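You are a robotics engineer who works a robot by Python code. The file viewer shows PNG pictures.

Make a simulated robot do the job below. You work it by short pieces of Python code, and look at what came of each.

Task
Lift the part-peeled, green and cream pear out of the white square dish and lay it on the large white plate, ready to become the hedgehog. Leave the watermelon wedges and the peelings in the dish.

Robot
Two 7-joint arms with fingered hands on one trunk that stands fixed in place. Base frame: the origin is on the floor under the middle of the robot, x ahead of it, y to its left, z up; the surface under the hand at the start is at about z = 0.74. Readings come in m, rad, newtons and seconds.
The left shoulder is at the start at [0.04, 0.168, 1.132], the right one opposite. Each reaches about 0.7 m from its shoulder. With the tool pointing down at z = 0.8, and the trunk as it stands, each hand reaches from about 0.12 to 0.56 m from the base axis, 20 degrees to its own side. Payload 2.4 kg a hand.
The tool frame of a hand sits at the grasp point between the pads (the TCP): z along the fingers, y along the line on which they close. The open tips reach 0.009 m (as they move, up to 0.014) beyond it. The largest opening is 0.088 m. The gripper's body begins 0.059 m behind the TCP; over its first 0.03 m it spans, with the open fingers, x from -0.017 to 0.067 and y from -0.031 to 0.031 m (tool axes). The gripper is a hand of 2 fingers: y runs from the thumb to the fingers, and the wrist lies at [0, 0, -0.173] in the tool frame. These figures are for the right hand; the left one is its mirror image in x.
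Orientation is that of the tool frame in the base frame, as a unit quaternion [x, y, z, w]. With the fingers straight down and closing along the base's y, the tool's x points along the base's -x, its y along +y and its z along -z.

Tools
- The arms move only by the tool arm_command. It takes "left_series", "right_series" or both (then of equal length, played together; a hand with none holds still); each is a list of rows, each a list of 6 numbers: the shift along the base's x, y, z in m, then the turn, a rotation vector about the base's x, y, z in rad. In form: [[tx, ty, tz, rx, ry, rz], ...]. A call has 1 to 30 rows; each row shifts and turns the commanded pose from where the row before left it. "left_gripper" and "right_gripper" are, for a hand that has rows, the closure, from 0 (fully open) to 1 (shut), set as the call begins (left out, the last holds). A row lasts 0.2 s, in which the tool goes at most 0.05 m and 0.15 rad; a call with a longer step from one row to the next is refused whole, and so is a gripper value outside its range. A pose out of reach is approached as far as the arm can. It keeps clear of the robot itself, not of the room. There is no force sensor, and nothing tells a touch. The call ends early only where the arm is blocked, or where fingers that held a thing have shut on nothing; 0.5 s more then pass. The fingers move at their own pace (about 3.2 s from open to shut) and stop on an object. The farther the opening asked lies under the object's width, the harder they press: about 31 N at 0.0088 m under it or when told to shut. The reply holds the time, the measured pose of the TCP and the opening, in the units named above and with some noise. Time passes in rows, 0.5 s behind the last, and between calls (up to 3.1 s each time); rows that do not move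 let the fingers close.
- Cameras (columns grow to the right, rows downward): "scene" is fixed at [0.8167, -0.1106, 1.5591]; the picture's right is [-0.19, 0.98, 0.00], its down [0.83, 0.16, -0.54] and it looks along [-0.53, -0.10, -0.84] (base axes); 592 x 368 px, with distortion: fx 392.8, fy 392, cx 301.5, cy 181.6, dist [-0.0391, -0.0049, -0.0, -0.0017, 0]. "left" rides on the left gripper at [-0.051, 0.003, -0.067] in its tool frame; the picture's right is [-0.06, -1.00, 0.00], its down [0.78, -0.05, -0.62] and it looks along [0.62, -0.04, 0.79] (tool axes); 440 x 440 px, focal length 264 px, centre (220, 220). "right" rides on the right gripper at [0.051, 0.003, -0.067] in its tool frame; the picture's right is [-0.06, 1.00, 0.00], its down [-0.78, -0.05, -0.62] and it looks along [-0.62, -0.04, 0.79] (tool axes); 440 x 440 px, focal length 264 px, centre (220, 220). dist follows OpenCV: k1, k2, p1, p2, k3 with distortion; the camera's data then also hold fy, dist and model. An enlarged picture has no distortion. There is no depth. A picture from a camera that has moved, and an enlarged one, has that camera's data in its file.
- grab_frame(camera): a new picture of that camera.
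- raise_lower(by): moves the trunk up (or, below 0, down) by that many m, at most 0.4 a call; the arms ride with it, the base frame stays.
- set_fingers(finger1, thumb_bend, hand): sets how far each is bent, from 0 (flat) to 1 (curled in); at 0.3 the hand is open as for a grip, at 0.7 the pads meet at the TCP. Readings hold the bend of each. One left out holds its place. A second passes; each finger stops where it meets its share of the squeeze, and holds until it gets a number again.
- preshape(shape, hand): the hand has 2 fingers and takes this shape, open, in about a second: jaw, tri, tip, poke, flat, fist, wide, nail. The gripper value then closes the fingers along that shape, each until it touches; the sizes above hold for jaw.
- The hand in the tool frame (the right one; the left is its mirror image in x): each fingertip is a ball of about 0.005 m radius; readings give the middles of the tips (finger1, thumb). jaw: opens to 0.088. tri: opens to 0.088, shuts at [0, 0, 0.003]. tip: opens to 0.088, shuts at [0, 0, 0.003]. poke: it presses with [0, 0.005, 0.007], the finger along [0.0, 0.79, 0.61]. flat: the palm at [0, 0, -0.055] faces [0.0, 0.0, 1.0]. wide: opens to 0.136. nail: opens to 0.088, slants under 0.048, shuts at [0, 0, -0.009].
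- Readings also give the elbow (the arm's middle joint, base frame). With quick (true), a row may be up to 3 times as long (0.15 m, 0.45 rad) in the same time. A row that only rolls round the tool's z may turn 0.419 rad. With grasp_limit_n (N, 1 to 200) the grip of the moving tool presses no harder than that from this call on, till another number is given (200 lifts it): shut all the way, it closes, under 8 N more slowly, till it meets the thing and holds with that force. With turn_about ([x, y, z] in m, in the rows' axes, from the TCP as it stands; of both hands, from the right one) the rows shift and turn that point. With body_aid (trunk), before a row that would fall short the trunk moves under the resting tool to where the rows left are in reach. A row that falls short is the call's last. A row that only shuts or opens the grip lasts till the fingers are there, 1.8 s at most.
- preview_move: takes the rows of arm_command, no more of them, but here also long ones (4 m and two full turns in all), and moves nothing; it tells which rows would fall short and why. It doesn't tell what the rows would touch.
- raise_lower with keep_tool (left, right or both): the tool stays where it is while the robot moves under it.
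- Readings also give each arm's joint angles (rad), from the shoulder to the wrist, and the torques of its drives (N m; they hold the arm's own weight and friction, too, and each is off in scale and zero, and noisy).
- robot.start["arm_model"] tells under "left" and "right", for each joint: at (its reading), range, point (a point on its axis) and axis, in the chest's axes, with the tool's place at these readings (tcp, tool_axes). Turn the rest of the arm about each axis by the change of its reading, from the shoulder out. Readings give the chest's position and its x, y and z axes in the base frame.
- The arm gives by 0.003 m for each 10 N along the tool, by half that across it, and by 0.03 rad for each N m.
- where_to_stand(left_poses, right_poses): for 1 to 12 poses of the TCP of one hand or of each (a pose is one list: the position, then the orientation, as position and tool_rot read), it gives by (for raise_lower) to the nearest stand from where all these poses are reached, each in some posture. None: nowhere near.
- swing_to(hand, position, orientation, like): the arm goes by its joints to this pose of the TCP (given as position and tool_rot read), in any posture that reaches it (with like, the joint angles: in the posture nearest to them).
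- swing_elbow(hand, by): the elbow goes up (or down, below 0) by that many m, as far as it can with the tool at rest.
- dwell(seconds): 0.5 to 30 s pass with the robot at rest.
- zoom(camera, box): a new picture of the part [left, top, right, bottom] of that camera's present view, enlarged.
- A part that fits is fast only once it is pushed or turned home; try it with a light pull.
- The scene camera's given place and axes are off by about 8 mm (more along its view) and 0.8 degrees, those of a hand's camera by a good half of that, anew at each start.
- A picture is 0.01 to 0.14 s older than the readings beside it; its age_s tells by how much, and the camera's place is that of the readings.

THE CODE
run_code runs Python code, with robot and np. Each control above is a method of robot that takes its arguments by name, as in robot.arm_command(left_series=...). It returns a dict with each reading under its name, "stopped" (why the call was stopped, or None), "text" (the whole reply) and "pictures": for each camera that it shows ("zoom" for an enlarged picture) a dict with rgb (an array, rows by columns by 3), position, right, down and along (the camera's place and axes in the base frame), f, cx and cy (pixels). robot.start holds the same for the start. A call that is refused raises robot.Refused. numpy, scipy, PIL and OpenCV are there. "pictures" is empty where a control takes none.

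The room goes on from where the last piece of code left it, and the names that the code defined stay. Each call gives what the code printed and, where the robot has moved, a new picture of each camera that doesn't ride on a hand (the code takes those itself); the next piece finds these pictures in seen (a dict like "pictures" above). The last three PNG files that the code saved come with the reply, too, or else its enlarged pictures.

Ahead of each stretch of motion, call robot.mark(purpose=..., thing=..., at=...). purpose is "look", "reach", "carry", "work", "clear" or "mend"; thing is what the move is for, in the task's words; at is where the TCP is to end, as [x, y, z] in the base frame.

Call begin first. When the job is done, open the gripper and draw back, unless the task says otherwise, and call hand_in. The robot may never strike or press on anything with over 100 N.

Request:
begin()

```text
The code runs in /workdir/runs/start0.
time: 0.0
left_position: [0.3549, -0.053, 1.1363]
left_tool_rot: [0.0, 1.0, 0.0, -0.001]
left_finger_gap: 0.0877
left_shape: jaw
left_bend: [0.3, 0.3]
left_fingertips: [[-0.0001, 0.0486, 0.003], [0.0002, -0.05, 0.0031]]
left_joint angles: [1.864, 0.101, -1.159, 1.494, -1.375, 2.009, -0.091]
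left_joint torques: [8.52, 0.54, 3.38, 0.34, 0.02, 0.01, 0.02]
left_elbow: [0.3048, 0.1689, 1.1982]
right_position: [0.3133, -0.3509, 1.053]
right_tool_rot: [-0.001, 1.0, -0.001, -0.001]
right_finger_gap: 0.0881
right_shape: jaw
right_bend: [0.3, 0.3]
right_fingertips: [[-0.0003, 0.0485, 0.0037], [0.0003, -0.049, 0.0033]]
right_joint angles: [1.051, 1.419, -0.539, 1.948, 1.651, -2.007, -1.072]
right_joint torques: [3.8, 5.68, 2.09, 0.13, 0.02, -0.03, 0.01]
right_elbow: [0.098, -0.4339, 1.1195]
trunk travel left (down, up): [-0.362, 0.487]
chest position: [0.023, -0.0019, 1.1332]
chest axes: [[0.9965, 0.0001, -0.0835], [0.0, 1.0, 0.0017], [0.0835, -0.0017, 0.9965]]
at 0 s; pictures: scene
```

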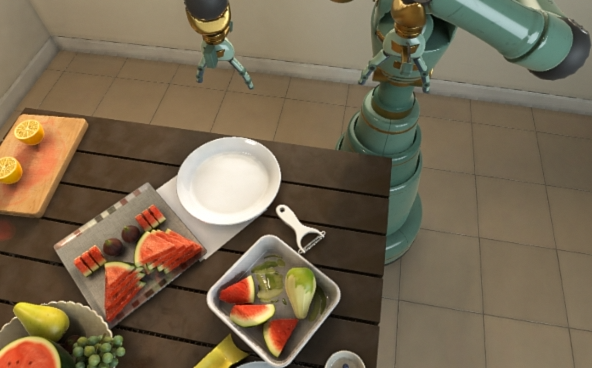

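```python
from PIL import Image
import json
print(robot.start.keys())
print(robot.start['arm_model'])
z=robot.zoom(camera='scene',box=[195,225,355,368])
print(z['text'])
Z=z['pictures']['zoom']
print({k:v for k,v in Z.items() if k!='rgb'},Z['rgb'].shape)
Image.fromarray(Z['rgb']).save('z1.png')
for c in ['left','right']:
    r=robot.grab_frame(camera=c)
    p=r['pictures'][c]
    print({k:v for k,v in p.items() if k!='rgb'})
    globals()['P0'+c]=p
    Image.fromarray(p['rgb']).resize((880,880),Image.LANCZOS).save(c+'.png')
print({k:v for k,v in robot.start['pictures']['scene'].items() if k!='rgb'})
```

```text
dict_keys(['stopped', 'text', 'time', 'left_position', 'left_tool_rot', 'left_finger_gap', 'left_shape', 'left_bend', 'left_fingertips', 'left_joint angles', 'left_joint torques', 'left_elbow', 'right_position', 'right_tool_rot', 'right_finger_gap', 'right_shape', 'right_bend', 'right_fingertips', 'right_joint angles', 'right_joint torques', 'right_elbow', 'trunk travel left (down, up)', 'chest position', 'chest axes', 'pictures', 'arm_model'])
{'left': {'at': [1.86349, 0.10123, -1.15977, 1.49313, -1.37602, 2.00922, -0.09128], 'range': [[-1.15192, 2.96706], [-0.40143, 2.56563], [-2.56563, 2.56563], [0.03491, 2.51327], [-2.86234, 2.86234], [-2.00713, 2.00713], [-3.00197, 3.00197]], 'point': [[0.0163, 0.1057, 0.0], [0.0163, 0.1698, -0.0001], [0.0935, 0.178, 0.0234], [0.2729, 0.1722, 0.0896], [0.3027, 0.1049, 0.1311], [0.3104, -0.0479, 0.2045], [0.3152, -0.0481, 0.1497]], 'axis': [[-0.0001, -1.0, 0.0017], [-0.2916, 0.0017, 0.9565], [-0.9517, -0.1013, -0.29], [0.3059, -0.3991, -0.8644], [-0.0458, 0.9007, -0.432], [0.9922, 0.0913, 0.0851], [-0.0857, 0.0023, 0.9963]], 'slides': [False, False, False, False, False, False, False], 'tcp': [0.3253, -0.0483, 0.032], 'tool_axes':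 [[-0.9963, -0.0001, -0.0857], [0.0001, 1.0, -0.0023], [0.0857, -0.0023, -0.9963]]}, 'right': {'at': [1.05016, 1.41878, -0.53931, 1.94761, 1.65073, -2.00626, -1.07111], 'range': [[-1.15192, 2.96706], [-0.40143, 2.56563], [-2.56563, 2.56563], [0.03491, 2.51327], [-2.86234, 2.86234], [-2.00713, 2.00713], [-3.00197, 3.00197]], 'point': [[0.0163, -0.1018, 0.0004], [0.0163, -0.1658, 0.0005], [0.027, -0.246, -0.0055], [0.0756, -0.431, -0.0057], [0.1481, -0.4206, 0.0363], [0.2765, -0.3464, 0.1189], [0.2813, -0.3466, 0.0641]], 'axis': [[-0.0001, -1.0, 0.0017], [-0.4946, -0.0014, -0.8691], [0.1315, -0.9886, -0.0732], [-0.4831, -0.1284, 0.8661], [0.7565, 0.4368, 0.4868], [0.478, -0.8773, 0.0444], [0.0856, -0.0038, -0.9963]], 'slides': [False, False, False, False, False, False, False], 'tcp': [0.2914, -0.3471, -0.0536], 'tool_axes': [[-0.9963, -0.001, -0.0856], [-0.0006, 1.0, -0.0039], [0.0856, -0.0038, -0.9963]]}}
2.57 times; it has an f, cx and cy of its own
{'position': array([ 0.8167, -0.1106,  1.5591]), 'right': array([-0.1897,  0.9818,  0.    ]), 'down': array([ 0.8288,  0.1601, -0.5361]), 'along': array([-0.5264, -0.1017, -0.8441]), 'f': 1008.2, 'cx': 364.3, 'cy': -111.8, 'age_s': 0.1} (373, 592, 3)
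{'position': array([ 0.4047, -0.051 ,  1.204 ]), 'right': array([ 0.0619, -0.9981, -0.0012]), 'down': array([-0.7837, -0.0493,  0.6192]), 'along': array([-0.6181, -0.0374, -0.7853]), 'f': 263.7, 'cx': 220.0, 'cy': 220.0, 'age_s': 0.095}
{'position': array([ 0.262 , -0.3478,  1.1214]), 'right': array([ 0.061 ,  0.9981, -0.0014]), 'down': array([ 0.7844, -0.0472,  0.6185]), 'along': array([ 0.6173, -0.0389, -0.7858]), 'f': 263.7, 'cx': 220.0, 'cy': 220.0, 'age_s': 0.095}
{'position': array([ 0.8167, -0.1106,  1.5591]), 'right': array([-0.1897,  0.9818,  0.    ]), 'down': array([ 0.8288,  0.1601, -0.5361]), 'along': array([-0.5264, -0.1017, -0.8441]), 'f': 392.8, 'cx': 301.5, 'cy': 181.6, 'fy': 392.0, 'dist': array([-0.0391, -0.0049, -0.    , -0.0017,  0.    ]), 'model': 'radial', 'age_s': 0.1}
at 0 s; pictures: z1.png, left.png, right.png
```

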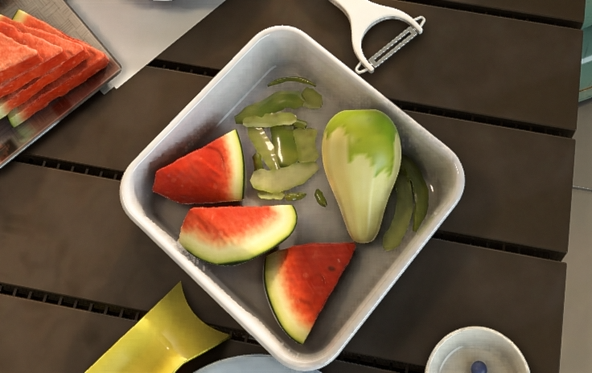

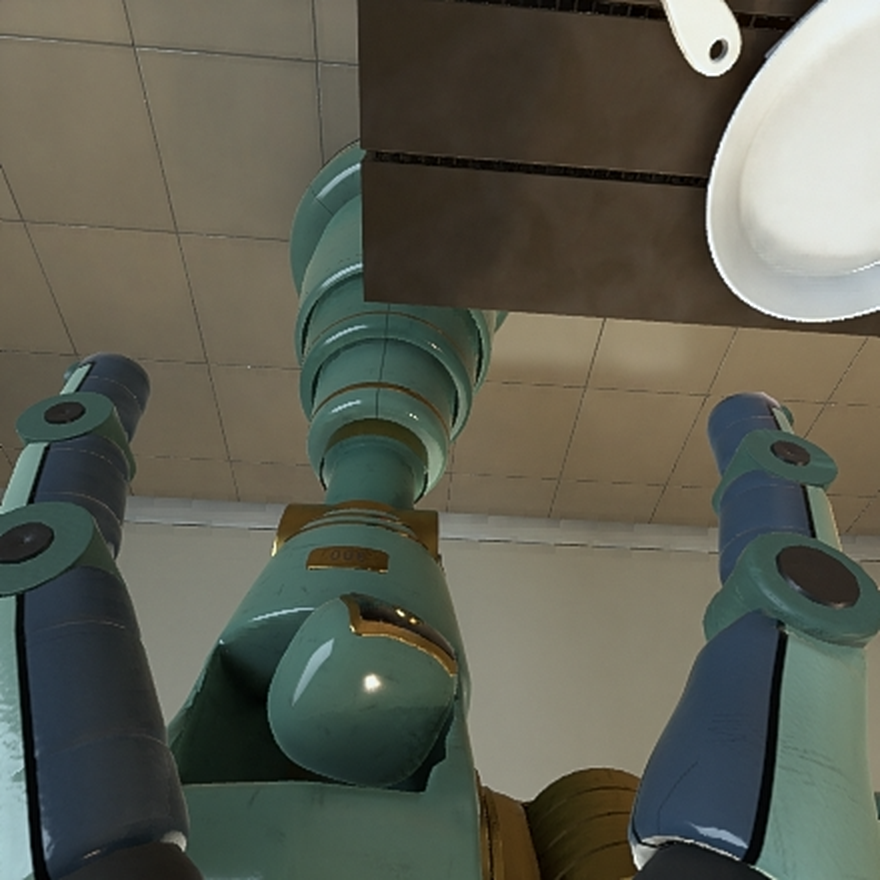

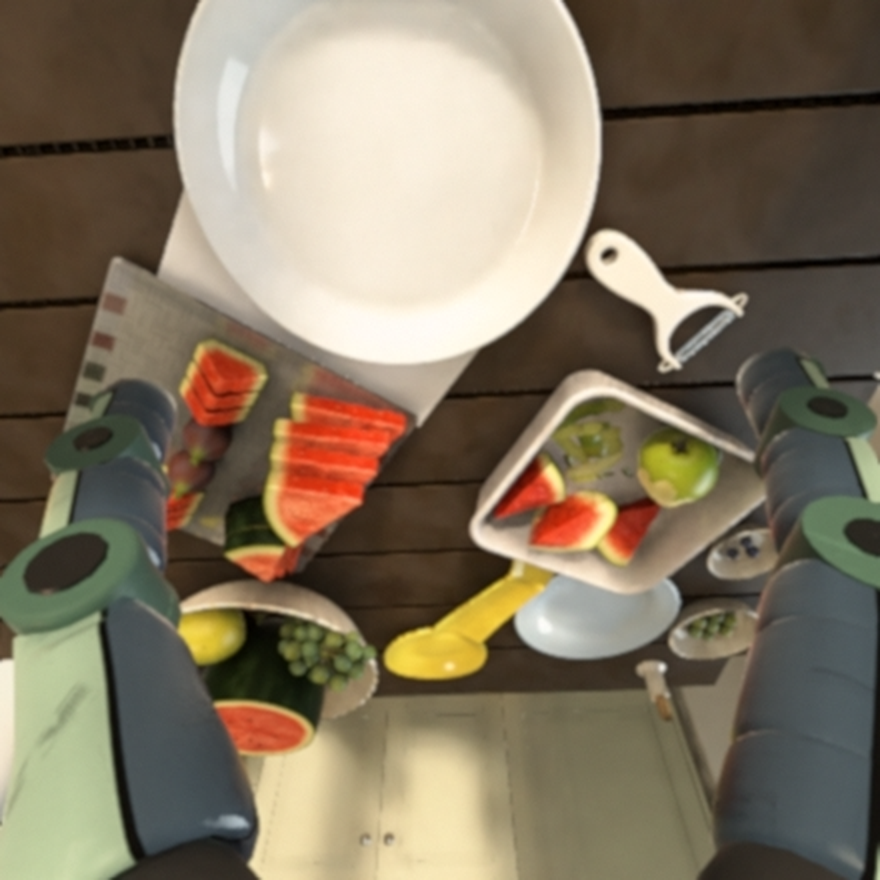

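```python
def zoom(c,box,name,scale=1.5):
    z=robot.zoom(camera=c,box=box); Z=z['pictures']['zoom']
    im=Image.fromarray(Z['rgb'])
    im=im.resize((int(im.width*scale),int(im.height*scale)),Image.LANCZOS); im.save(name+'.png')
    Z=dict(Z); Z['s']=scale
    print(name,{k:v for k,v in Z.items() if k in('f','cx','cy')},im.size)
    return Z
ZS=zoom('scene',[260,250,340,330],'zs',2)
ZR=zoom('right',[290,190,390,290],'zr',2)
ZP=zoom('scene',[165,125,295,240],'zp',2)
```

```text
zs {'f': 1808.1, 'cx': 302.4, 'cy': -315.8} (1184, 746)
zr {'f': 1160.1, 'cx': -308.0, 'cy': 132.0} (880, 880)
zp {'f': 1266.8, 'cx': 527.3, 'cy': 183.6} (1184, 746)
at 0 s; pictures: zs.png, zr.png, zp.png
```

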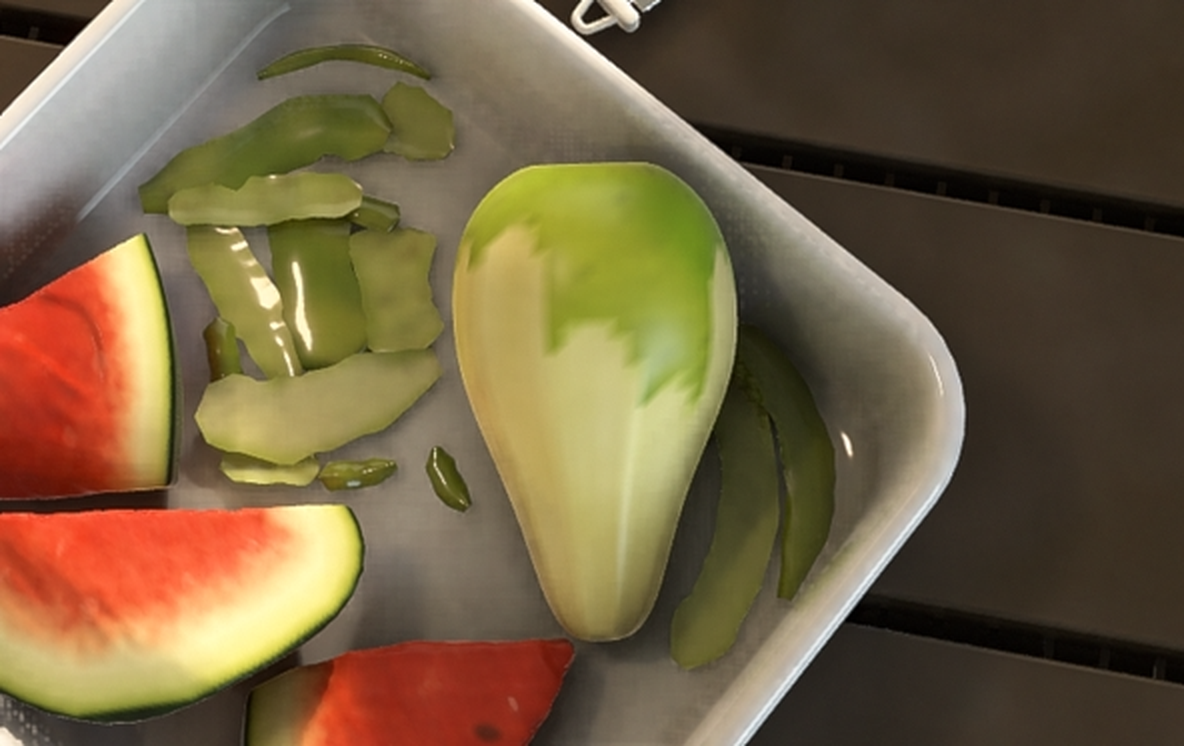

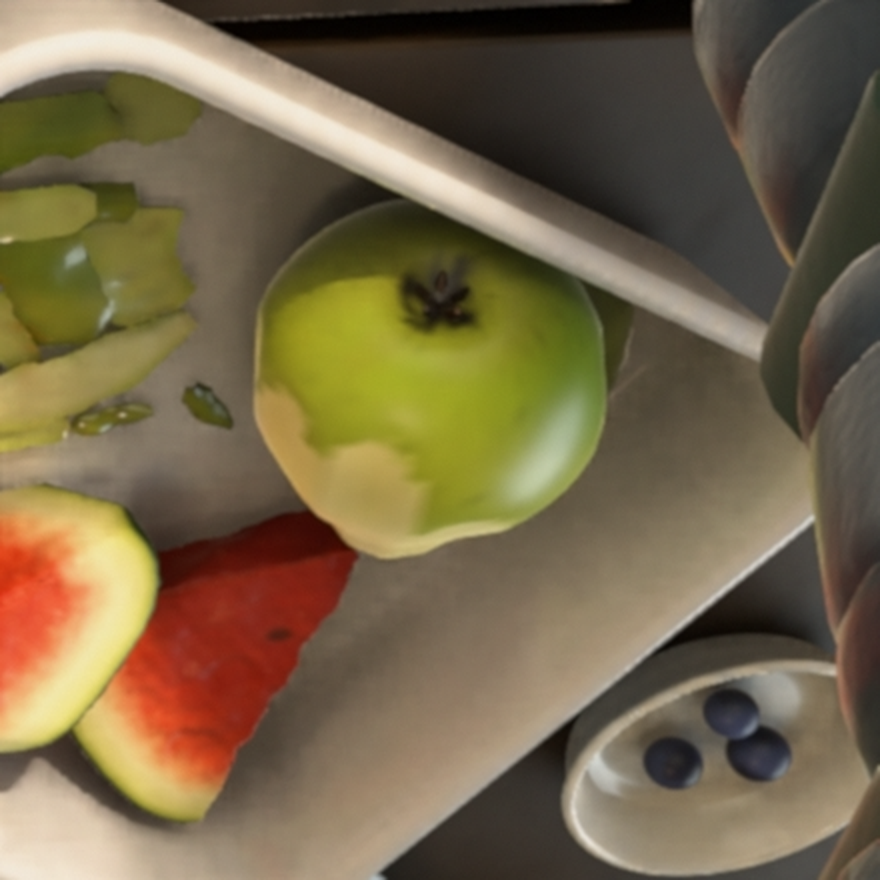

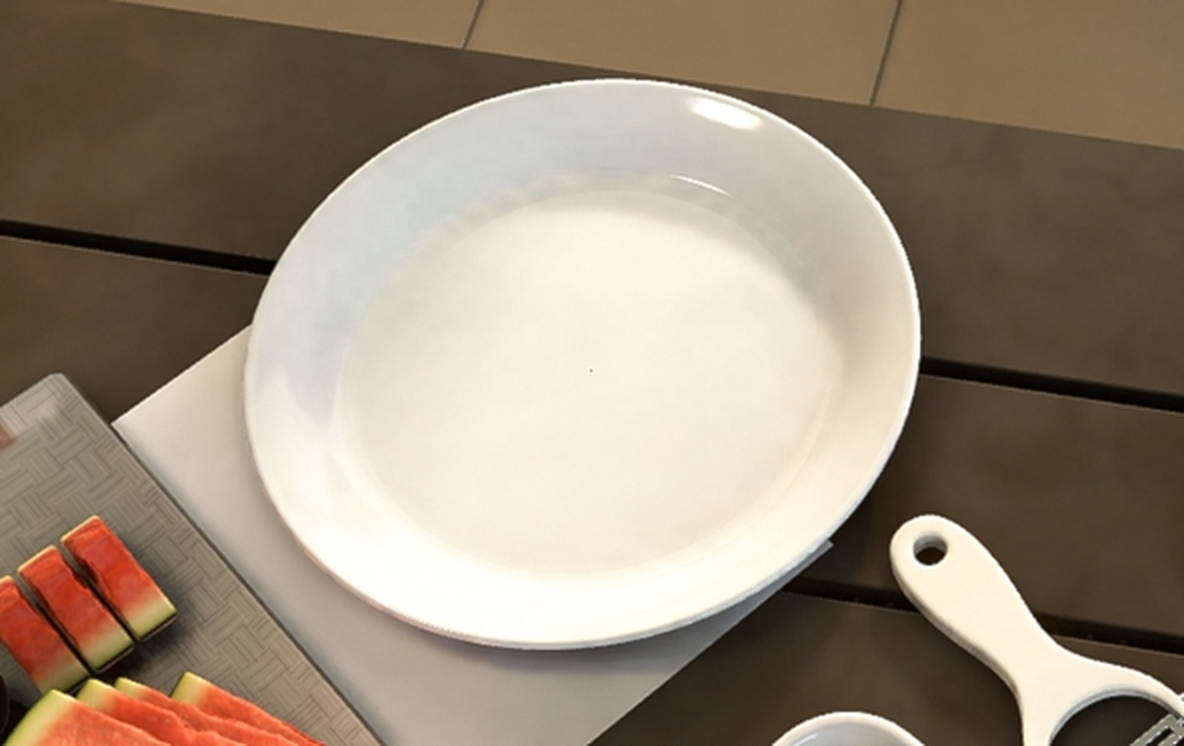

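```python
def ray(P,u,v,s=None):
    s=s or P.get('s',1)
    u=(u+.5)/s-.5; v=(v+.5)/s-.5
    d=P['along']+P['right']*(u-P['cx'])/P['f']+P['down']*(v-P['cy'])/P['f']
    return np.array(P['position']),d/np.linalg.norm(d)
def onz(r,z):
    o,d=r; return o+d*(z-o[2])/d[2]
def tri(*rs):
    A=np.zeros((3,3));b=np.zeros(3)
    for o,d in rs:
        M=np.eye(3)-np.outer(d,d);A+=M;b+=M@o
    p=np.linalg.solve(A,b)
    return p.round(4),[round(float(np.linalg.norm(np.cross(p-o,d))),4) for o,d in rs]
def proj(P,p,s=None):
    s=s or P.get('s',1)
    q=np.array(p)-P['position']; w=q@P['along']
    return ((P['cx']+P['f']*(q@P['right'])/w+.5)*s-.5,(P['cy']+P['f']*(q@P['down'])/w+.5)*s-.5)
print('small peel',tri(ray(ZS,448,478),ray(ZR,207,405)))
print('small peel2',tri(ray(ZS,358,473),ray(ZR,112,418)))
print('melon tip',tri(ray(ZS,573,645),ray(ZR,357,555)))
print('pear bulb',tri(ray(ZS,595,300),ray(ZR,431,375)))
print('peeler hole',tri(ray(ZP,930,549),ray(P0right,609,255,2),ray(P0left,718,50,2)))
print('peeler hole',tri(ray(P0right,609,255,2),ray(P0left,718,50,2)))
print('peeler hole',tri(ray(ZP,930,549),ray(P0left,718,50,2)))
print('peeler hole',tri(ray(ZP,930,549),ray(P0right,609,255,2)))
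print('dish corner top',tri(ray(Z,281,27,1),ray(P0right,590,372,2)))
print('dish corner left',tri(ray(Z,121,192,1),ray(P0right,472,530,2)))
print('dish corner far',tri(ray(Z,305,370,1),ray(P0right,632,592,2)))
for z in [.765,.775,.785]:
    print(z,[onz(ray(ZS,*p),z).round(4) for p in [(454,300),(738,300),(595,163),(603,640)]])
# plate rim fit
from scipy.optimize import least_squares
ps=[(245,385),(620,78),(920,340),(550,648),(330,190),(820,150),(850,510),(310,555),(450,105),(720,612)]
pr=[(176,100),(601,130),(400,363),(215,250),(560,275),(290,333),(480,345),(570,15),(195,10)]
pl=[(707,215),(810,321),(760,70),(740,295),(720,135),(820,2)]
for sets in [[(ZP,ps,None),(P0right,pr,2)],[(ZP,ps,None),(P0right,pr,2),(P0left,pl,2)]]:
    def res(x):
        return [np.linalg.norm(onz(ray(P,u,v,s),x[2])[:2]-x[:2])-x[3] for P,pp,s in sets for u,v in pp]
    r=least_squares(res,[.35,-.35,.77,.12]);print(r.x,np.round(r.fun,3))
```

```text
small peel (array([ 0.6049, -0.1895,  0.7464]), [0.0022, 0.0022])
small peel2 (array([ 0.6075, -0.2094,  0.7463]), [0.0022, 0.0022])
melon tip (array([ 0.6384, -0.1549,  0.7603]), [0.0028, 0.0028])
pear bulb (array([ 0.5694, -0.162 ,  0.7798]), [0.0013, 0.0013])
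peeler hole (array([ 0.3987, -0.2391,  0.7521]), [0.0018, 0.0038, 0.0049])
peeler hole (array([ 0.3991, -0.2401,  0.7514]), [0.0043, 0.0043])
peeler hole (array([ 0.4032, -0.2365,  0.763 ]), [0.0009, 0.0009])
peeler hole (array([ 0.3962, -0.2378,  0.7485]), [0.0002, 0.0002])
dish corner top (array([ 0.4766, -0.2477,  0.7727]), [0.0007, 0.0007])
dish corner left (array([ 0.6384, -0.3386,  0.7802]), [0.003, 0.003])
dish corner far (array([ 0.7348, -0.1733,  0.7873]), [0.0048, 0.0048])
0.765 [array([ 0.57  , -0.1927,  0.765 ]), array([ 0.558 , -0.1304,  0.765 ]), array([ 0.5328, -0.1678,  0.765 ]), array([ 0.636, -0.146,  0.765])]
0.775 [array([ 0.5731, -0.1917,  0.775 ]), array([ 0.5613, -0.1301,  0.775 ]), array([ 0.5364, -0.1671,  0.775 ]), array([ 0.6383, -0.1456,  0.775 ])]
0.785 [array([ 0.5763, -0.1906,  0.785 ]), array([ 0.5645, -0.1299,  0.785 ]), array([ 0.54  , -0.1664,  0.785 ]), array([ 0.6406, -0.1451,  0.785 ])]
[ 0.33968311 -0.38447654  0.75897058  0.12840934] [-0.003 -0.002 -0.001 -0.    -0.002 -0.004 -0.001 -0.002  0.001  0.001
  0.002  0.002 -0.     0.     0.     0.003 -0.     0.003  0.003]
[ 0.34118747 -0.38478106  0.76154496  0.12700326] [-0.004 -0.001  0.001  0.001 -0.002 -0.003  0.001 -0.001  0.001  0.002
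  0.003  0.004 -0.002 -0.     0.     0.001 -0.001  0.005  0.005 -0.005
 -0.    -0.002 -0.005 -0.     0.001]
at 0 s; pictures: none, as the robot has not moved
```

```python
from scipy.spatial.transform import Rotation as R
ZH=zoom('scene',[180,20,270,100],'zh',1.5)
ZH2=zoom('scene',[345,10,445,105],'zh2',1.5)
R0=R.from_quat([0,1,0,0])
def ori(yaw,tilt): return R.from_euler('z',yaw,degrees=True)*R.from_euler('y',-tilt,degrees=True)*R0
print(ori(12,15).as_matrix().round(2))
st=robot.start
p0=np.array(st['right_position']);q0=R.from_quat(st['right_tool_rot'])
for tilt in [0,8,15,22]:
    Rg=ori(12,tilt)
    g=np.array([.57,-.161,.772]); a=g-Rg.apply([0,0,.1])
    pl_=np.array([.33,-.385,.78])
    poses=[list(a)+list(Rg.as_quat()),list(g)+list(Rg.as_quat()),list(pl_)+list(ori(0,tilt).as_quat())]
    print(tilt,robot.where_to_stand(right_poses=poses)['text'])
    rows=[list(a-p0)+list((Rg*q0.inv()).as_rotvec()),list(g-a)+[0,0,0],[0,0,.09,0,0,0],list(pl_-g)+[0,0,-.2],[0,0,-.09,0,0,0]]
    print(robot.preview_move(right_series=rows)['text'])
```

```text
zh {'f': 1796.7, 'cx': 648.4, 'cy': 747.9} (888, 559)
zh2 {'f': 1502.2, 'cx': -66.5, 'cy': 667.5} (888, 559)
[[-0.94 -0.21  0.25]
 [-0.2   0.98  0.05]
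 [-0.26  0.   -0.97]]
0 by: None
right hand would fall short: row 1, 2, 3 (row 1: the arm is stretched; short by 0.016 m and 0.017 rad; another posture of the arm reaches the last pose; with body_aid the robot looks for a place from which the rows are in reach)
right fingertips at the last pose, as now bent (base frame): [[0.328, -0.335, 0.777], [0.329, -0.433, 0.778]]
8 by: -0.2
right hand would fall short: row 2 (row 2: the arm is stretched; short by 0.031 m and 0.0 rad; another posture of the arm reaches the last pose; with body_aid the robot looks for a place from which the rows are in reach)
right fingertips at the last pose, as now bent (base frame): [[0.329, -0.335, 0.777], [0.329, -0.433, 0.778]]
15 by: -0.2
every row is in reach
right fingertips at the last pose, as now bent (base frame): [[0.329, -0.335, 0.777], [0.33, -0.433, 0.778]]
22 by: -0.3
every row is in reach
right fingertips at the last pose, as now bent (base frame): [[0.33, -0.335, 0.778], [0.33, -0.433, 0.778]]
at 0 s; pictures: scene, zh.png, zh2.png
```

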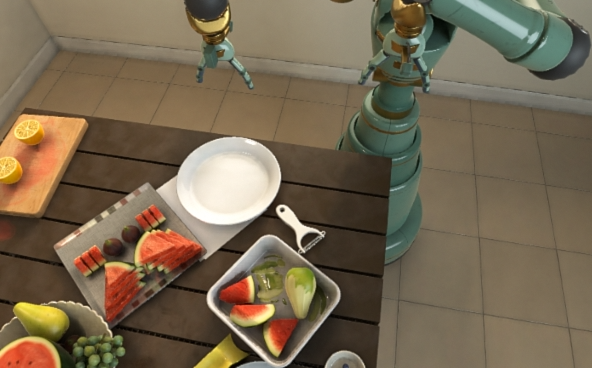

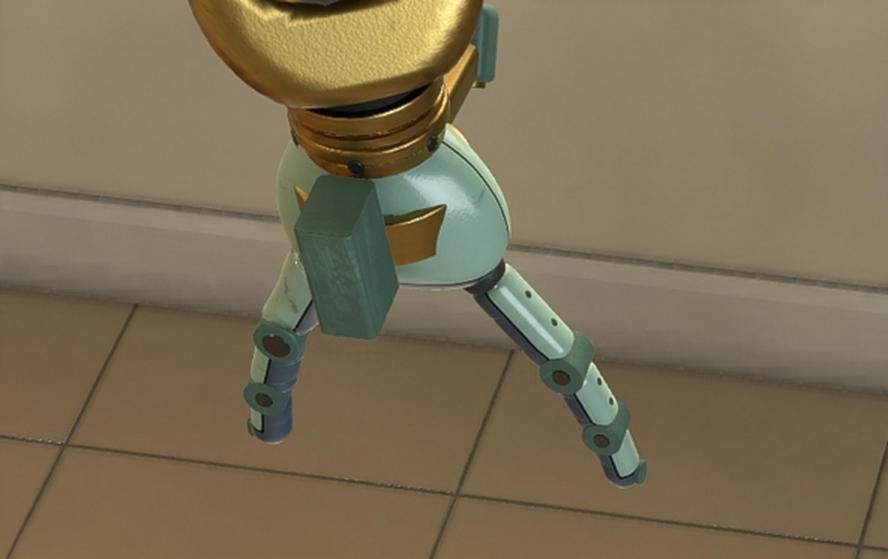

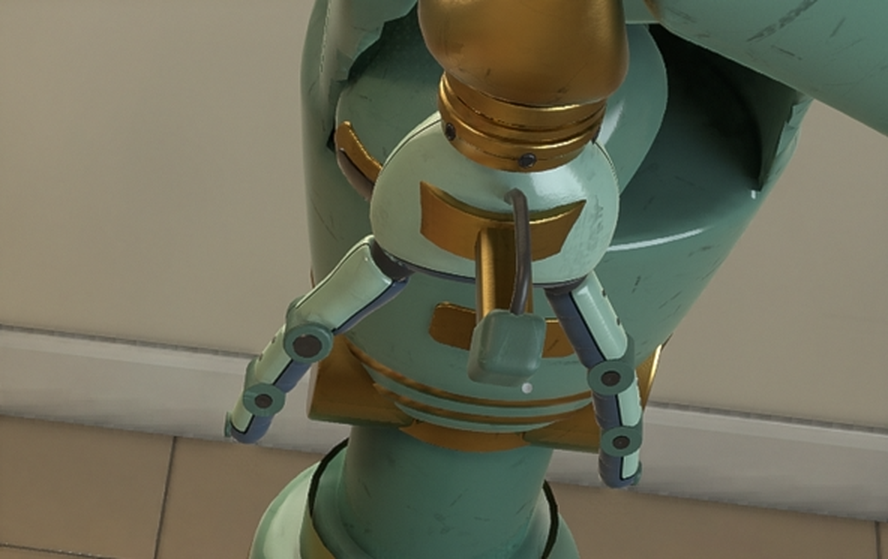

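```python
def ease(n):
    t=np.linspace(0,1,n+1); return 0.5-0.5*np.cos(np.pi*t)
def line(pa,Ra,pb,Rb,n):
    s=np.diff(ease(n)); rv=(Rb*Ra.inv()).as_rotvec()
    return [list(map(float,np.r_[(pb-pa)*k,rv*k])) for k in s]
Rg=ori(12,18)
g=np.array([.571,-.161,.774]); a=g-Rg.apply([0,0,.1])
rows=line(p0,q0,a,Rg,13)
pv=robot.preview_move(right_series=rows+[list(g-a)+[0,0,0]]);print(pv['text'])
if 'every row' in pv['text']:
    robot.mark(purpose='reach',thing='part-peeled pear',at=list(map(float,g)))
    r=robot.arm_command(right_series=rows,right_gripper=0.0)
    print(r['text'])
    P1=robot.grab_frame(camera='right')['pictures']['right']
    Image.fromarray(P1['rgb']).resize((880,880),Image.LANCZOS).save('r1.png')
    ZR1=zoom('right',[120,40,320,240],'zr1',2)
```

```text
every row is in reach
right fingertips at the last pose, as now bent (base frame): [[0.56, -0.111, 0.771], [0.58, -0.207, 0.772]]
time: 3.6
left_position: [0.3552, -0.0529, 1.136]
left_tool_rot: [0.0, 1.0, 0.0, -0.001]
left_finger_gap: 0.0877
left_shape: jaw
left_bend: [0.3, 0.3]
left_fingertips: [[-0.0001, 0.0486, 0.003], [0.0002, -0.05, 0.0031]]
left_joint angles: [1.866, 0.098, -1.161, 1.492, -1.375, 2.011, -0.087]
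left_joint torques: [7.97, 0.39, 3.31, 0.15, 0.06, 0.03, 0.05]
left_elbow: [0.3023, 0.1675, 1.1991]
right_position: [0.5382, -0.1647, 0.8692]
right_tool_rot: [-0.101, 0.983, 0.017, 0.154]
right_finger_gap: 0.0881
right_shape: jaw
right_bend: [0.3, 0.3]
right_fingertips: [[-0.0003, 0.0485, 0.0037], [-0.0001, -0.0497, 0.0024]]
right_joint angles: [1.127, 0.546, -1.004, 1.267, 0.955, -1.382, -1.206]
right_joint torques: [7.81, 2.27, 1.96, 2.25, -0.04, 0.04, 0.04]
right_elbow: [0.2585, -0.2911, 1.0214]
right joints allow a turn about the tool's z of: [5.236, -1.92]
trunk travel left (down, up): [-0.362, 0.487]
chest position: [0.0248, -0.0008, 1.1334]
chest axes: [[0.9964, 0.0001, -0.0845], [0.0, 1.0, 0.0009], [0.0845, -0.0009, 0.9964]]
zr1 {'f': 580.0, 'cx': 220.0, 'cy': 396.0} (880, 880)
at 4 s; pictures: scene, r1.png, zr1.png
```

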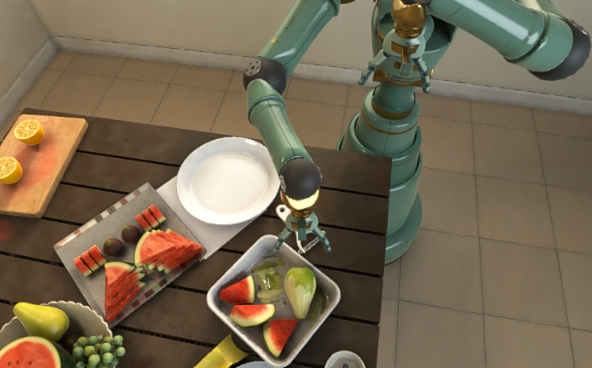

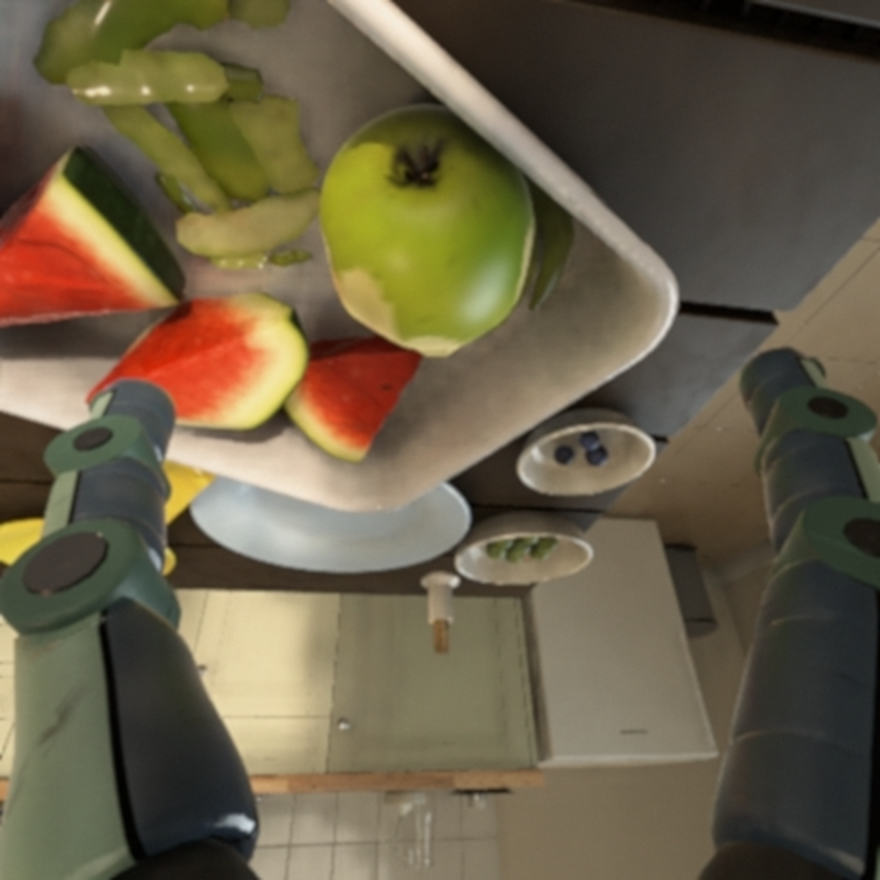

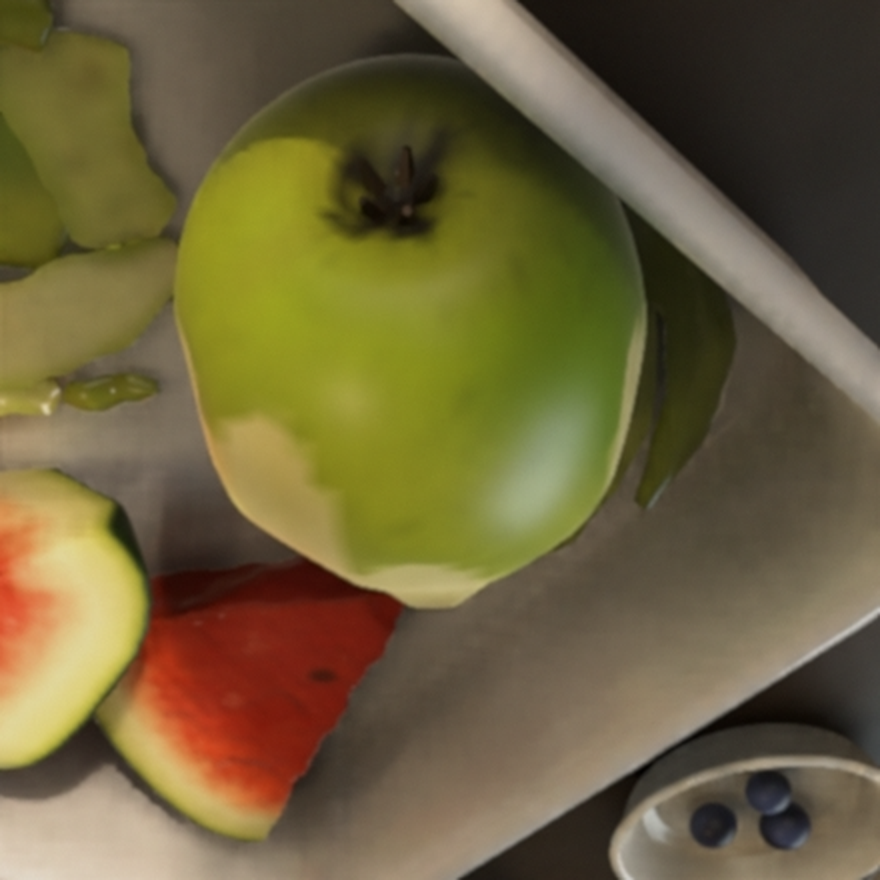

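```python
print({k:v for k,v in P1.items() if k!='rgb'})
ZT=zoom('scene',[255,205,345,285],'zt',2)
print('calyx',tri(ray(ZR,437,295),ray(ZR1,393,197)))
print('small peel2',tri(ray(ZR,112,418),ray(ZR1,110,391)),tri(ray(ZS,358,473),ray(ZR1,110,391)))
print('melon tip',tri(ray(ZR1,403,606),ray(ZR,357,555)),tri(ray(ZR1,403,606),ray(ZS,573,645)))
print('peel end',tri(ray(ZR1,176,248),ray(ZR,196,320)),tri(ray(ZR1,176,248),ray(ZS,440,362)))
print('bulb',tri(ray(ZS,595,300),ray(ZR1,411,335)),tri(ray(ZR,431,375),ray(ZR1,411,335)))
pc=np.array(r['right_position']);Rc=R.from_quat(r['right_tool_rot'])
for t in r['right_fingertips']:
    w=pc+Rc.apply(t); print(w,proj(ZT,w),proj(P1,w,2))
# near rim line (inner edge) from planes
def plane(P,a,b,s=None):
    o,d1=ray(P,*a,s);_,d2=ray(P,*b,s);n=np.cross(d1,d2);return o,n/np.linalg.norm(n)
o,n=plane(ZR1,(455,0),(880,385))
for uv in [(530,8),(700,148),(880,292)]:
    oo,d=ray(ZS,*uv); print('rim',oo+d*((o-oo)@n)/(d@n))
```

```text
{'position': array([ 0.47  , -0.1769,  0.9187]), 'right': array([-0.1448,  0.9892,  0.0204]), 'down': array([0.5544, 0.064 , 0.8297]), 'along': array([ 0.8195,  0.1315, -0.5578]), 'f': 263.7, 'cx': 220.0, 'cy': 220.0, 'age_s': 0.11}
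zt {'f': 1819.6, 'cx': 302.7, 'cy': -108.7} (1184, 746)
calyx (array([ 0.5438, -0.1694,  0.7858]), [0.0007, 0.0007])
small peel2 (array([ 0.6059, -0.2119,  0.7475]), [0.001, 0.001]) (array([ 0.6062, -0.2097,  0.7454]), [0.0023, 0.0023])
melon tip (array([ 0.6423, -0.156 ,  0.7571]), [0.0004, 0.0004]) (array([ 0.6375, -0.1544,  0.7607]), [0.0021, 0.0021])
peel end (array([ 0.5758, -0.1993,  0.7512]), [0.0014, 0.0014]) (array([ 0.5782, -0.1972,  0.7447]), [0.0023, 0.0023])
bulb (array([ 0.5676, -0.1624,  0.7754]), [0.0014, 0.0014]) (array([ 0.5641, -0.1651,  0.7837]), [0.0018, 0.0018])
[ 0.52970713 -0.11692041  0.86588154] (np.float64(844.1329461228268), np.float64(438.78692556445594)) (np.float64(743.7430064115362), np.float64(398.4253685147508))
[ 0.5491352  -0.21318369  0.86683082] (np.float64(358.7448649286425), np.float64(440.7876764078766)) (np.float64(153.6781216864818), np.float64(431.69867444142676))
rim [ 0.50783327 -0.18769807  0.78782758]
rim [ 0.53341845 -0.14391867  0.78859741]
rim [ 0.55876627 -0.09982842  0.79061313]
at 4 s; pictures: zt.png
```

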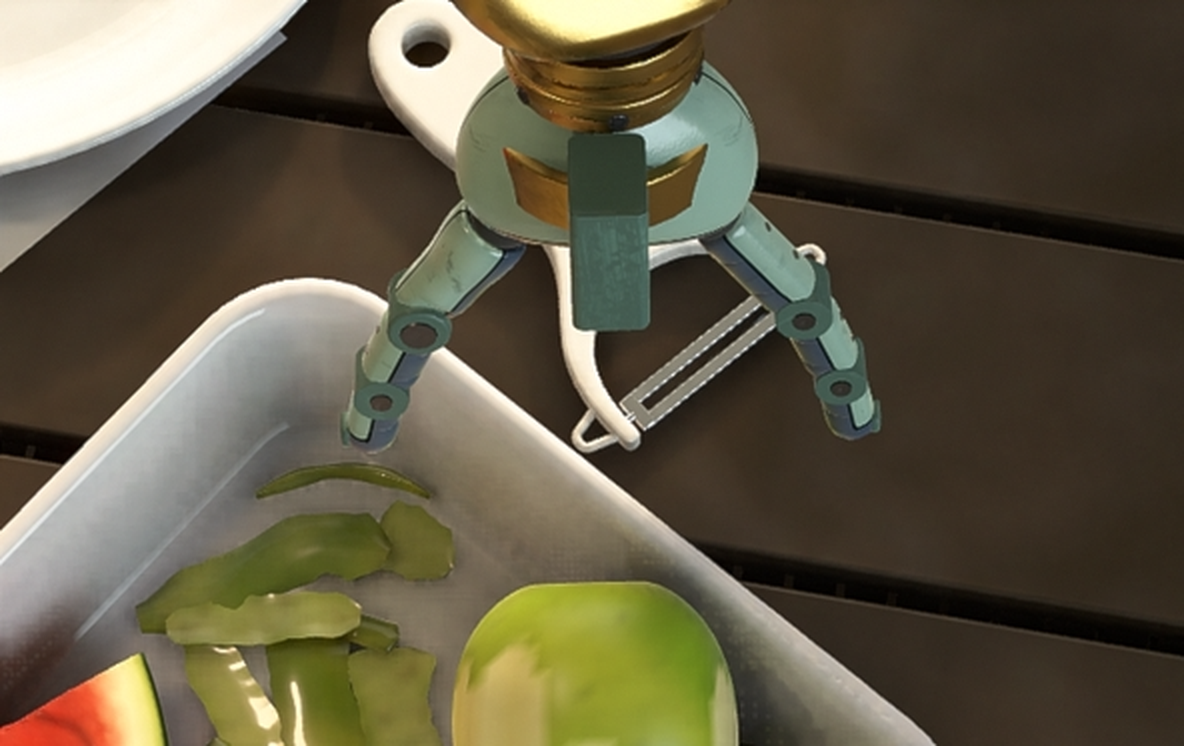

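```python
P0right['s']=2;P1['s']=2
def corr(P,x):
    Q=dict(P);B=np.c_[P['right'],P['down'],P['along']]
    Q['position']=P['position']+B@x[:3]
    B2=B@R.from_rotvec(x[3:]).as_matrix()
    Q['right'],Q['down'],Q['along']=B2.T
    return Q
obs=[[(ZS,0,448,478),(ZR,1,207,405)],
[(ZS,0,358,473),(ZR,1,112,418),(ZR1,1,110,391)],
[(ZS,0,573,645),(ZR,1,357,555),(ZR1,1,403,606)],
[(ZS,0,440,362),(ZR,1,196,320),(ZR1,1,176,248)],
[(ZS,0,436,235),(ZR,1,182,210),(ZR1,1,127,50)],
[(ZR,1,437,295),(ZR1,1,393,197)],
[(ZR,1,673,763),(ZR1,1,713,825)],[(ZR,1,731,714),(ZR1,1,768,791)],[(ZR,1,760,754),(ZR1,1,785,826)],
[(ZP,0,930,549),(P0right,1,609,255)],
[(Z,0,302,343),(ZR,1,200,820),(ZR1,1,266,838)],
]
known=[(ZT,0,pc+Rc.apply(r['right_fingertips'][0]),853,421),(ZT,0,pc+Rc.apply(r['right_fingertips'][1]),368,432),
(ZH,0,p0+q0.apply(st['right_fingertips'][0]),622,471),(ZH,0,p0+q0.apply(st['right_fingertips'][1]),272,426),
(P1,1,pc+Rc.apply(r['right_fingertips'][0]),777,383),(P1,1,pc+Rc.apply(r['right_fingertips'][1]),138,415)]
X0=np.array([tri(*[ray(P,u,v) for P,k,u,v in o])[0] for o in obs])
def res(x):
    c=[x[:6],x[6:12]];X=x[12:].reshape(-1,3);out=[]
    for o,p in zip(obs,X):
        for P,k,u,v in o:
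            oo,d=ray(corr(P,c[k]),u,v);out+=list(np.cross(p-oo,d)/.0007)
    for P,k,p,u,v in known:
        oo,d=ray(corr(P,c[k]),u,v);out+=list(np.cross(p-oo,d)/.0015)
    out+=list(c[0]/np.r_[.005,.005,.008,[.008]*3])+list(c[1]/np.r_[[.003]*3,[.005]*3])
    return np.array(out)
s=least_squares(res,np.r_[np.zeros(12),X0.ravel()]);cs,ch=s.x[:6],s.x[6:12]
print(cs.round(4),ch.round(4),s.cost);print(s.x[12:].reshape(-1,3).round(4))
cZS,cZR,cZR1=corr(ZS,cs),corr(ZR,ch),corr(ZR1,ch)
print('bulb',tri(ray(cZS,595,300),ray(cZR,431,375),ray(cZR1,411,335)))
o,n=plane(cZR1,(395,0),(880,428))
for uv in [(515,0),(700,150),(885,300)]:
    oo,d=ray(cZS,*uv); print('rim inner',oo+d*((o-oo)@n)/(d@n))
o,n=plane(cZR,(200,100),(760,362))
for uv in [(515,0),(700,150),(885,300)]:
    oo,d=ray(cZS,*uv); print('rim inner',oo+d*((o-oo)@n)/(d@n))
for v,ul,ur in [(200,480,705),(250,458,728),(300,454,737),(350,458,736),(400,471,724),(450,492,704),(500,510,688),(600,542,657)]:
    z=.779-(v-300)/340*.02
    A,B=onz(ray(cZS,ul,v),z),onz(ray(cZS,ur,v),z);print(v,((A+B)/2).round(4),np.linalg.norm(A-B).round(4))
sets=[(corr(ZP,cs),ps,None),(corr(P0right,ch),pr,2)]
def res2(x):
    return [np.linalg.norm(onz(ray(P,u,v,s),x[2])[:2]-x[:2])-x[3] for P,pp,s in sets for u,v in pp]
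f=least_squares(res2,[.35,-.35,.77,.12]);print(f.x,np.round(f.fun,3))
for z in [.74,.745,.75]:print(onz(ray(corr(ZP,cs),591,370),z))
```

```text
[-0.0011  0.001  -0.0074 -0.0002  0.0005  0.0122] [-0.001   0.0018  0.0047 -0.0007  0.0051 -0.004 ] 9.103346181952217
[[ 0.6076 -0.1908  0.7462]
 [ 0.6101 -0.2109  0.7464]
 [ 0.6416 -0.156   0.7601]
 [ 0.5821 -0.1981  0.7472]
 [ 0.5536 -0.2046  0.7473]
 [ 0.5483 -0.1687  0.7838]
 [ 0.7294 -0.0591  0.7491]
 [ 0.7136 -0.0493  0.7477]
 [ 0.725  -0.0404  0.7508]
 [ 0.3986 -0.239   0.7503]
 [ 0.7189 -0.1803  0.7689]]
bulb (array([ 0.5715, -0.1633,  0.7784]), [0.0004, 0.0011, 0.0012])
rim inner [ 0.51165856 -0.1929117   0.7936347 ]
rim inner [ 0.53935551 -0.1456109   0.79389038]
rim inner [ 0.56576455 -0.10050959  0.79413417]
rim inner [ 0.511806   -0.19287262  0.79400152]
rim inner [ 0.53917503 -0.14563319  0.79339743]
rim inner [ 0.56532833 -0.10049213  0.79282018]
200 [ 0.5518 -0.1677  0.7849] 0.0502
250 [ 0.562  -0.1657  0.7819] 0.06
300 [ 0.5721 -0.1633  0.779 ] 0.0626
350 [ 0.5821 -0.1612  0.7761] 0.0613
400 [ 0.5921 -0.1592  0.7731] 0.0556
450 [ 0.6021 -0.1573  0.7702] 0.0464
500 [ 0.6119 -0.1553  0.7672] 0.0388
600 [ 0.6314 -0.1517  0.7614] 0.0249
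[ 0.3417989  -0.3845326   0.76341072  0.12755982] [-0.002 -0.    -0.     0.     0.001 -0.003 -0.    -0.001  0.003  0.001
 -0.001  0.001 -0.001 -0.001 -0.     0.002 -0.     0.001  0.   ]
[ 0.33979283 -0.38574549  0.74      ]
[ 0.34271359 -0.38407853  0.745     ]
[ 0.34563435 -0.38241158  0.75      ]
at 4 s; pictures: none, as the robot has not moved
```

```python
def bez(cp,Ra,Rb,n):
    from math import comb
    s=ease(n);m=len(cp)-1
    pts=np.array([sum(comb(m,i)*t**i*(1-t)**(m-i)*np.array(c) for i,c in enumerate(cp)) for t in s])
    rv=(Rb*Ra.inv()).as_rotvec()
    return [list(map(float,np.r_[d,rv*k])) for d,k in zip(np.diff(pts,axis=0),np.diff(s))]
g=np.array([.579,-.163,.774]);Rg2=ori(8,18)
rows=bez([pc,g+[-.008,-.002,.055],g],Rc,Rg2,9)
pv=robot.preview_move(right_series=rows);print(pv['text'])
if 'every row' in pv['text']:
    robot.mark(purpose='reach',thing='part-peeled pear',at=list(map(float,g)))
    r2=robot.arm_command(right_series=rows,right_gripper=0.13)
    print({k:v for k,v in r2.items() if k.startswith('right') or k=='stopped'})
    P2=robot.grab_frame(camera='right')['pictures']['right']
    Image.fromarray(P2['rgb']).resize((880,880),Image.LANCZOS).save('r2.png')
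    Z2=zoom('scene',[255,235,345,330],'z2',2)
```

```text
every row is in reach
right fingertips at the last pose, as now bent (base frame): [[0.574, -0.116, 0.771], [0.588, -0.214, 0.772]]
{'stopped': None, 'right_position': [0.5822, -0.1636, 0.7749], 'right_tool_rot': [-0.072, 0.985, 0.01, 0.156], 'right_finger_gap': 0.0736, 'right_shape': 'jaw', 'right_bend': [0.35, 0.37], 'right_fingertips': [[0.0009, 0.0426, 0.0028], [0.0007, -0.0433, 0.0025]], 'right_joint angles': [1.18, 0.161, -1.002, 0.384, 0.941, -0.991, -1.539], 'right_joint torques': [8.7, 0.79, 0.79, 2.39, 0.04, 0.04, 0.02], 'right_elbow': [0.2836, -0.1891, 1.0212], "right joints allow a turn about the tool's z of": [4.712, -1.396]}
z2 {'f': 1525.0, 'cx': 301.4, 'cy': -207.9} (1184, 746)
at 6 s; pictures: scene, r2.png, z2.png
```

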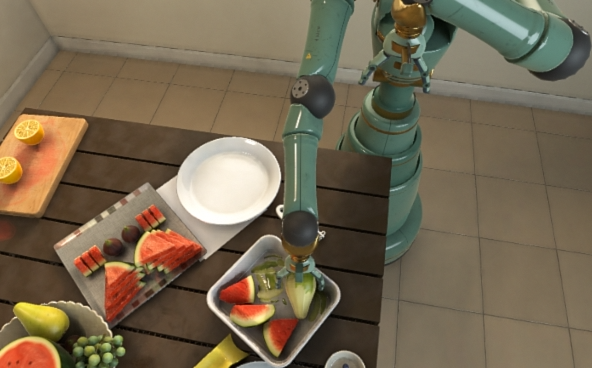

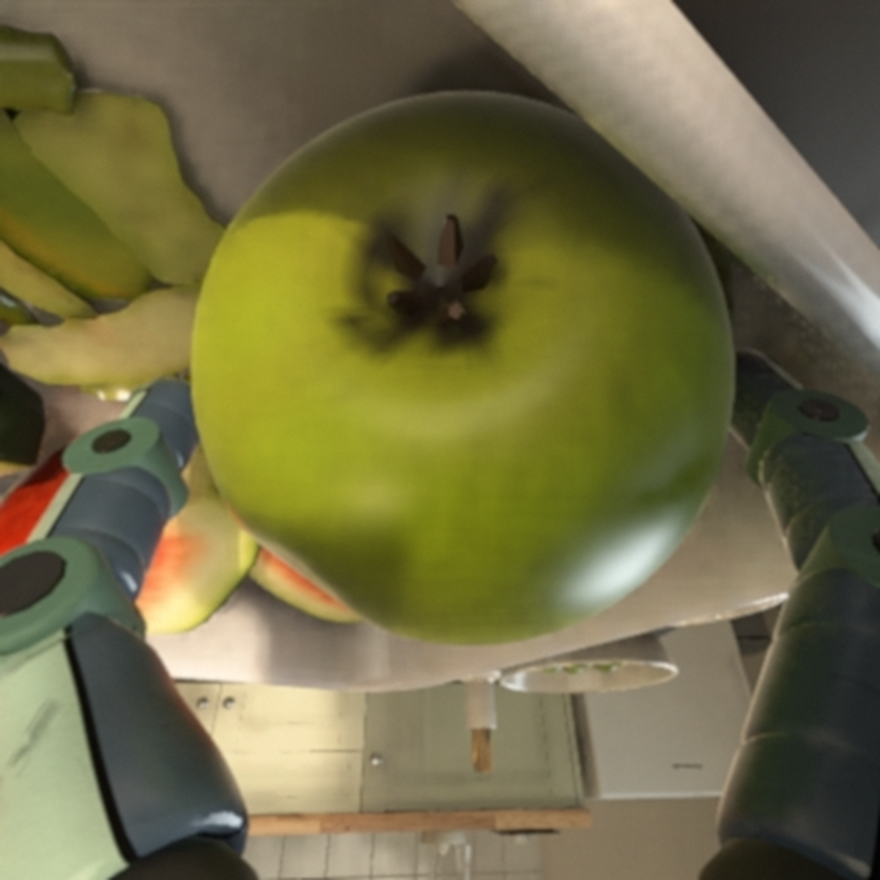

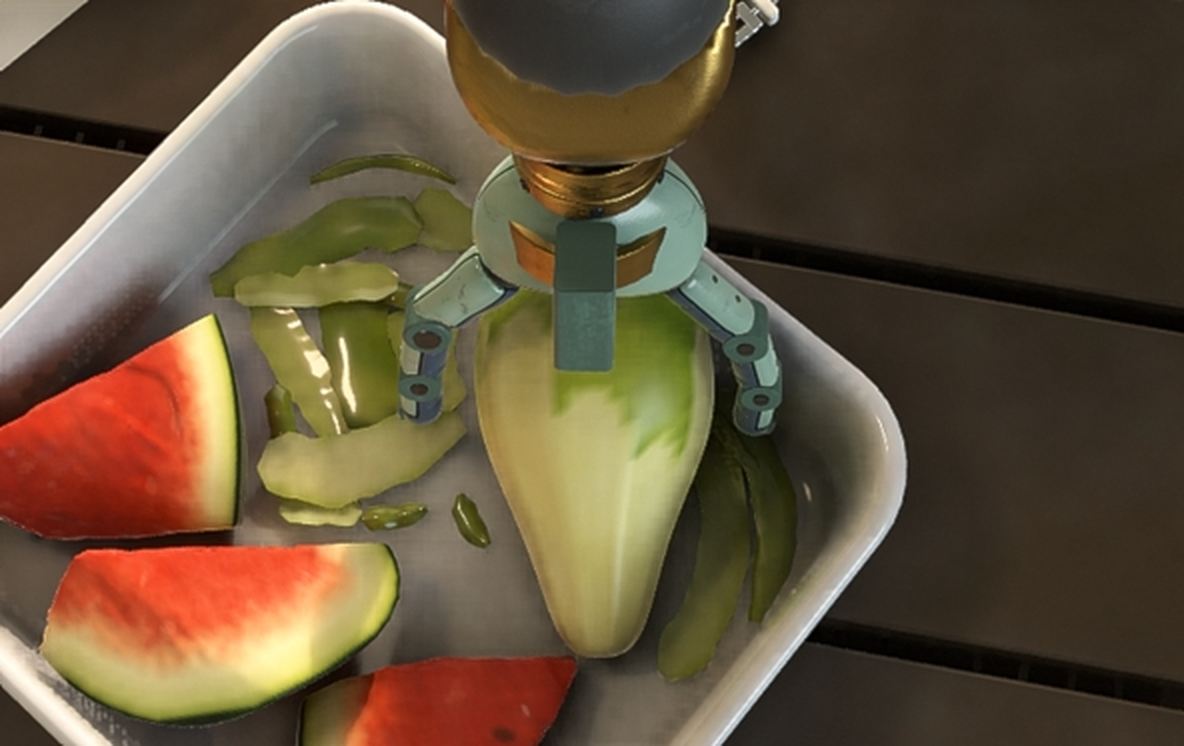

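```python
gf=robot.grab_frame(camera='right');print(gf['text']);P2b=gf['pictures']['right'];print(P2['position'],P2b['position'])
print(robot.preview_move(right_series=[[0]*6])['text'])
P2['s']=2
print('calyx',tri(ray(cZR,437,295),ray(cZR1,393,197),ray(corr(P2,ch),440,285)))
print('bulb',tri(ray(cZS,595,300),ray(corr(P2,ch),463,368)))
cZ2=corr(Z2,cs)
for uv in [(421,407),(755,419),(595,370)]: print(onz(ray(cZ2,*uv),.773),onz(ray(cZ2,*uv),.778))
# centre of mass from outline
v=np.array([163,175,200,250,300,350,400,450,500,550,600,635]);w=np.array([110,175,225,270,283,278,253,212,178,145,115,60])
vv=np.arange(163,636);ww=np.interp(vv,v,w);vc=(vv*ww**2).sum()/(ww**2).sum();print(vc,onz(ray(cZS,597,vc),.776))
```

```text
taken
[ 0.5134 -0.1704  0.8242] [ 0.5134 -0.1704  0.8242]
every row is in reach
right fingertips at the last pose, as now bent (base frame): [[0.575, -0.122, 0.772], [0.587, -0.208, 0.772]]
calyx (array([ 0.5487, -0.1683,  0.7843]), [0.001, 0.0007, 0.0015])
bulb (array([ 0.571 , -0.163 ,  0.7759]), [0.0006, 0.0006])
[ 0.58802563 -0.20692324  0.773     ] [ 0.58950069 -0.20631596  0.778     ]
[ 0.57560664 -0.12011756  0.773     ] [ 0.57716011 -0.12005839  0.778     ]
[ 0.57018695 -0.16372743  0.773     ] [ 0.57177465 -0.16339291  0.778     ]
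351.69120607123415 [ 0.5824902 -0.1610961  0.776    ]
at 6 s; pictures: scene
```

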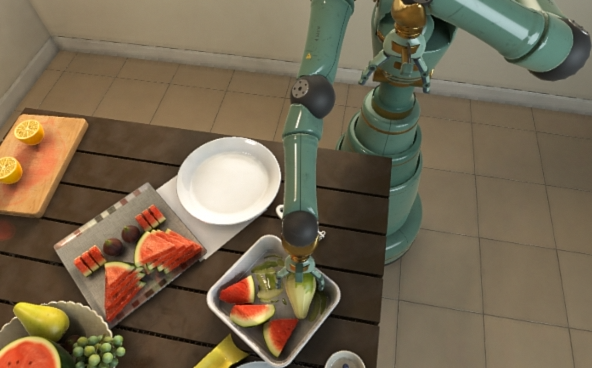

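```python
robot.mark(purpose='reach',thing='part-peeled pear',at=[.580,-.163,.774])
r3=robot.arm_command(right_series=[[-.001,.0005,0,0,0,0],[0]*6,[0]*6],right_gripper=1.0,grasp_limit_n=15)
def show(r): print({k:v for k,v in r.items() if k.startswith('right') or k in('stopped','time')})
show(r3)
P3=robot.grab_frame(camera='right')['pictures']['right']
Image.fromarray(P3['rgb']).resize((880,880),Image.LANCZOS).save('r3.png')
Z3=zoom('scene',[255,235,345,330],'z3',2)
```

```text
{'stopped': None, 'time': 7.3, 'right_position': [0.5814, -0.1632, 0.7741], 'right_tool_rot': [-0.072, 0.985, 0.01, 0.156], 'right_finger_gap': 0.0578, 'right_shape': 'jaw', 'right_bend': [0.46, 0.42], 'right_fingertips': [[0.0006, 0.0315, 0.0034], [-0.0004, -0.0349, 0.0036]], 'right_joint angles': [1.173, 0.169, -1.004, 0.405, 0.939, -0.997, -1.529], 'right_joint torques': [8.97, 0.54, 0.83, 1.61, -0.09, 0.18, -0.02], 'right_elbow': [0.2878, -0.1898, 1.0201], "right joints allow a turn about the tool's z of": [4.538, -1.396]}
z3 {'f': 1525.0, 'cx': 301.4, 'cy': -207.9} (1184, 746)
at 7 s; pictures: scene, r3.png, z3.png
```

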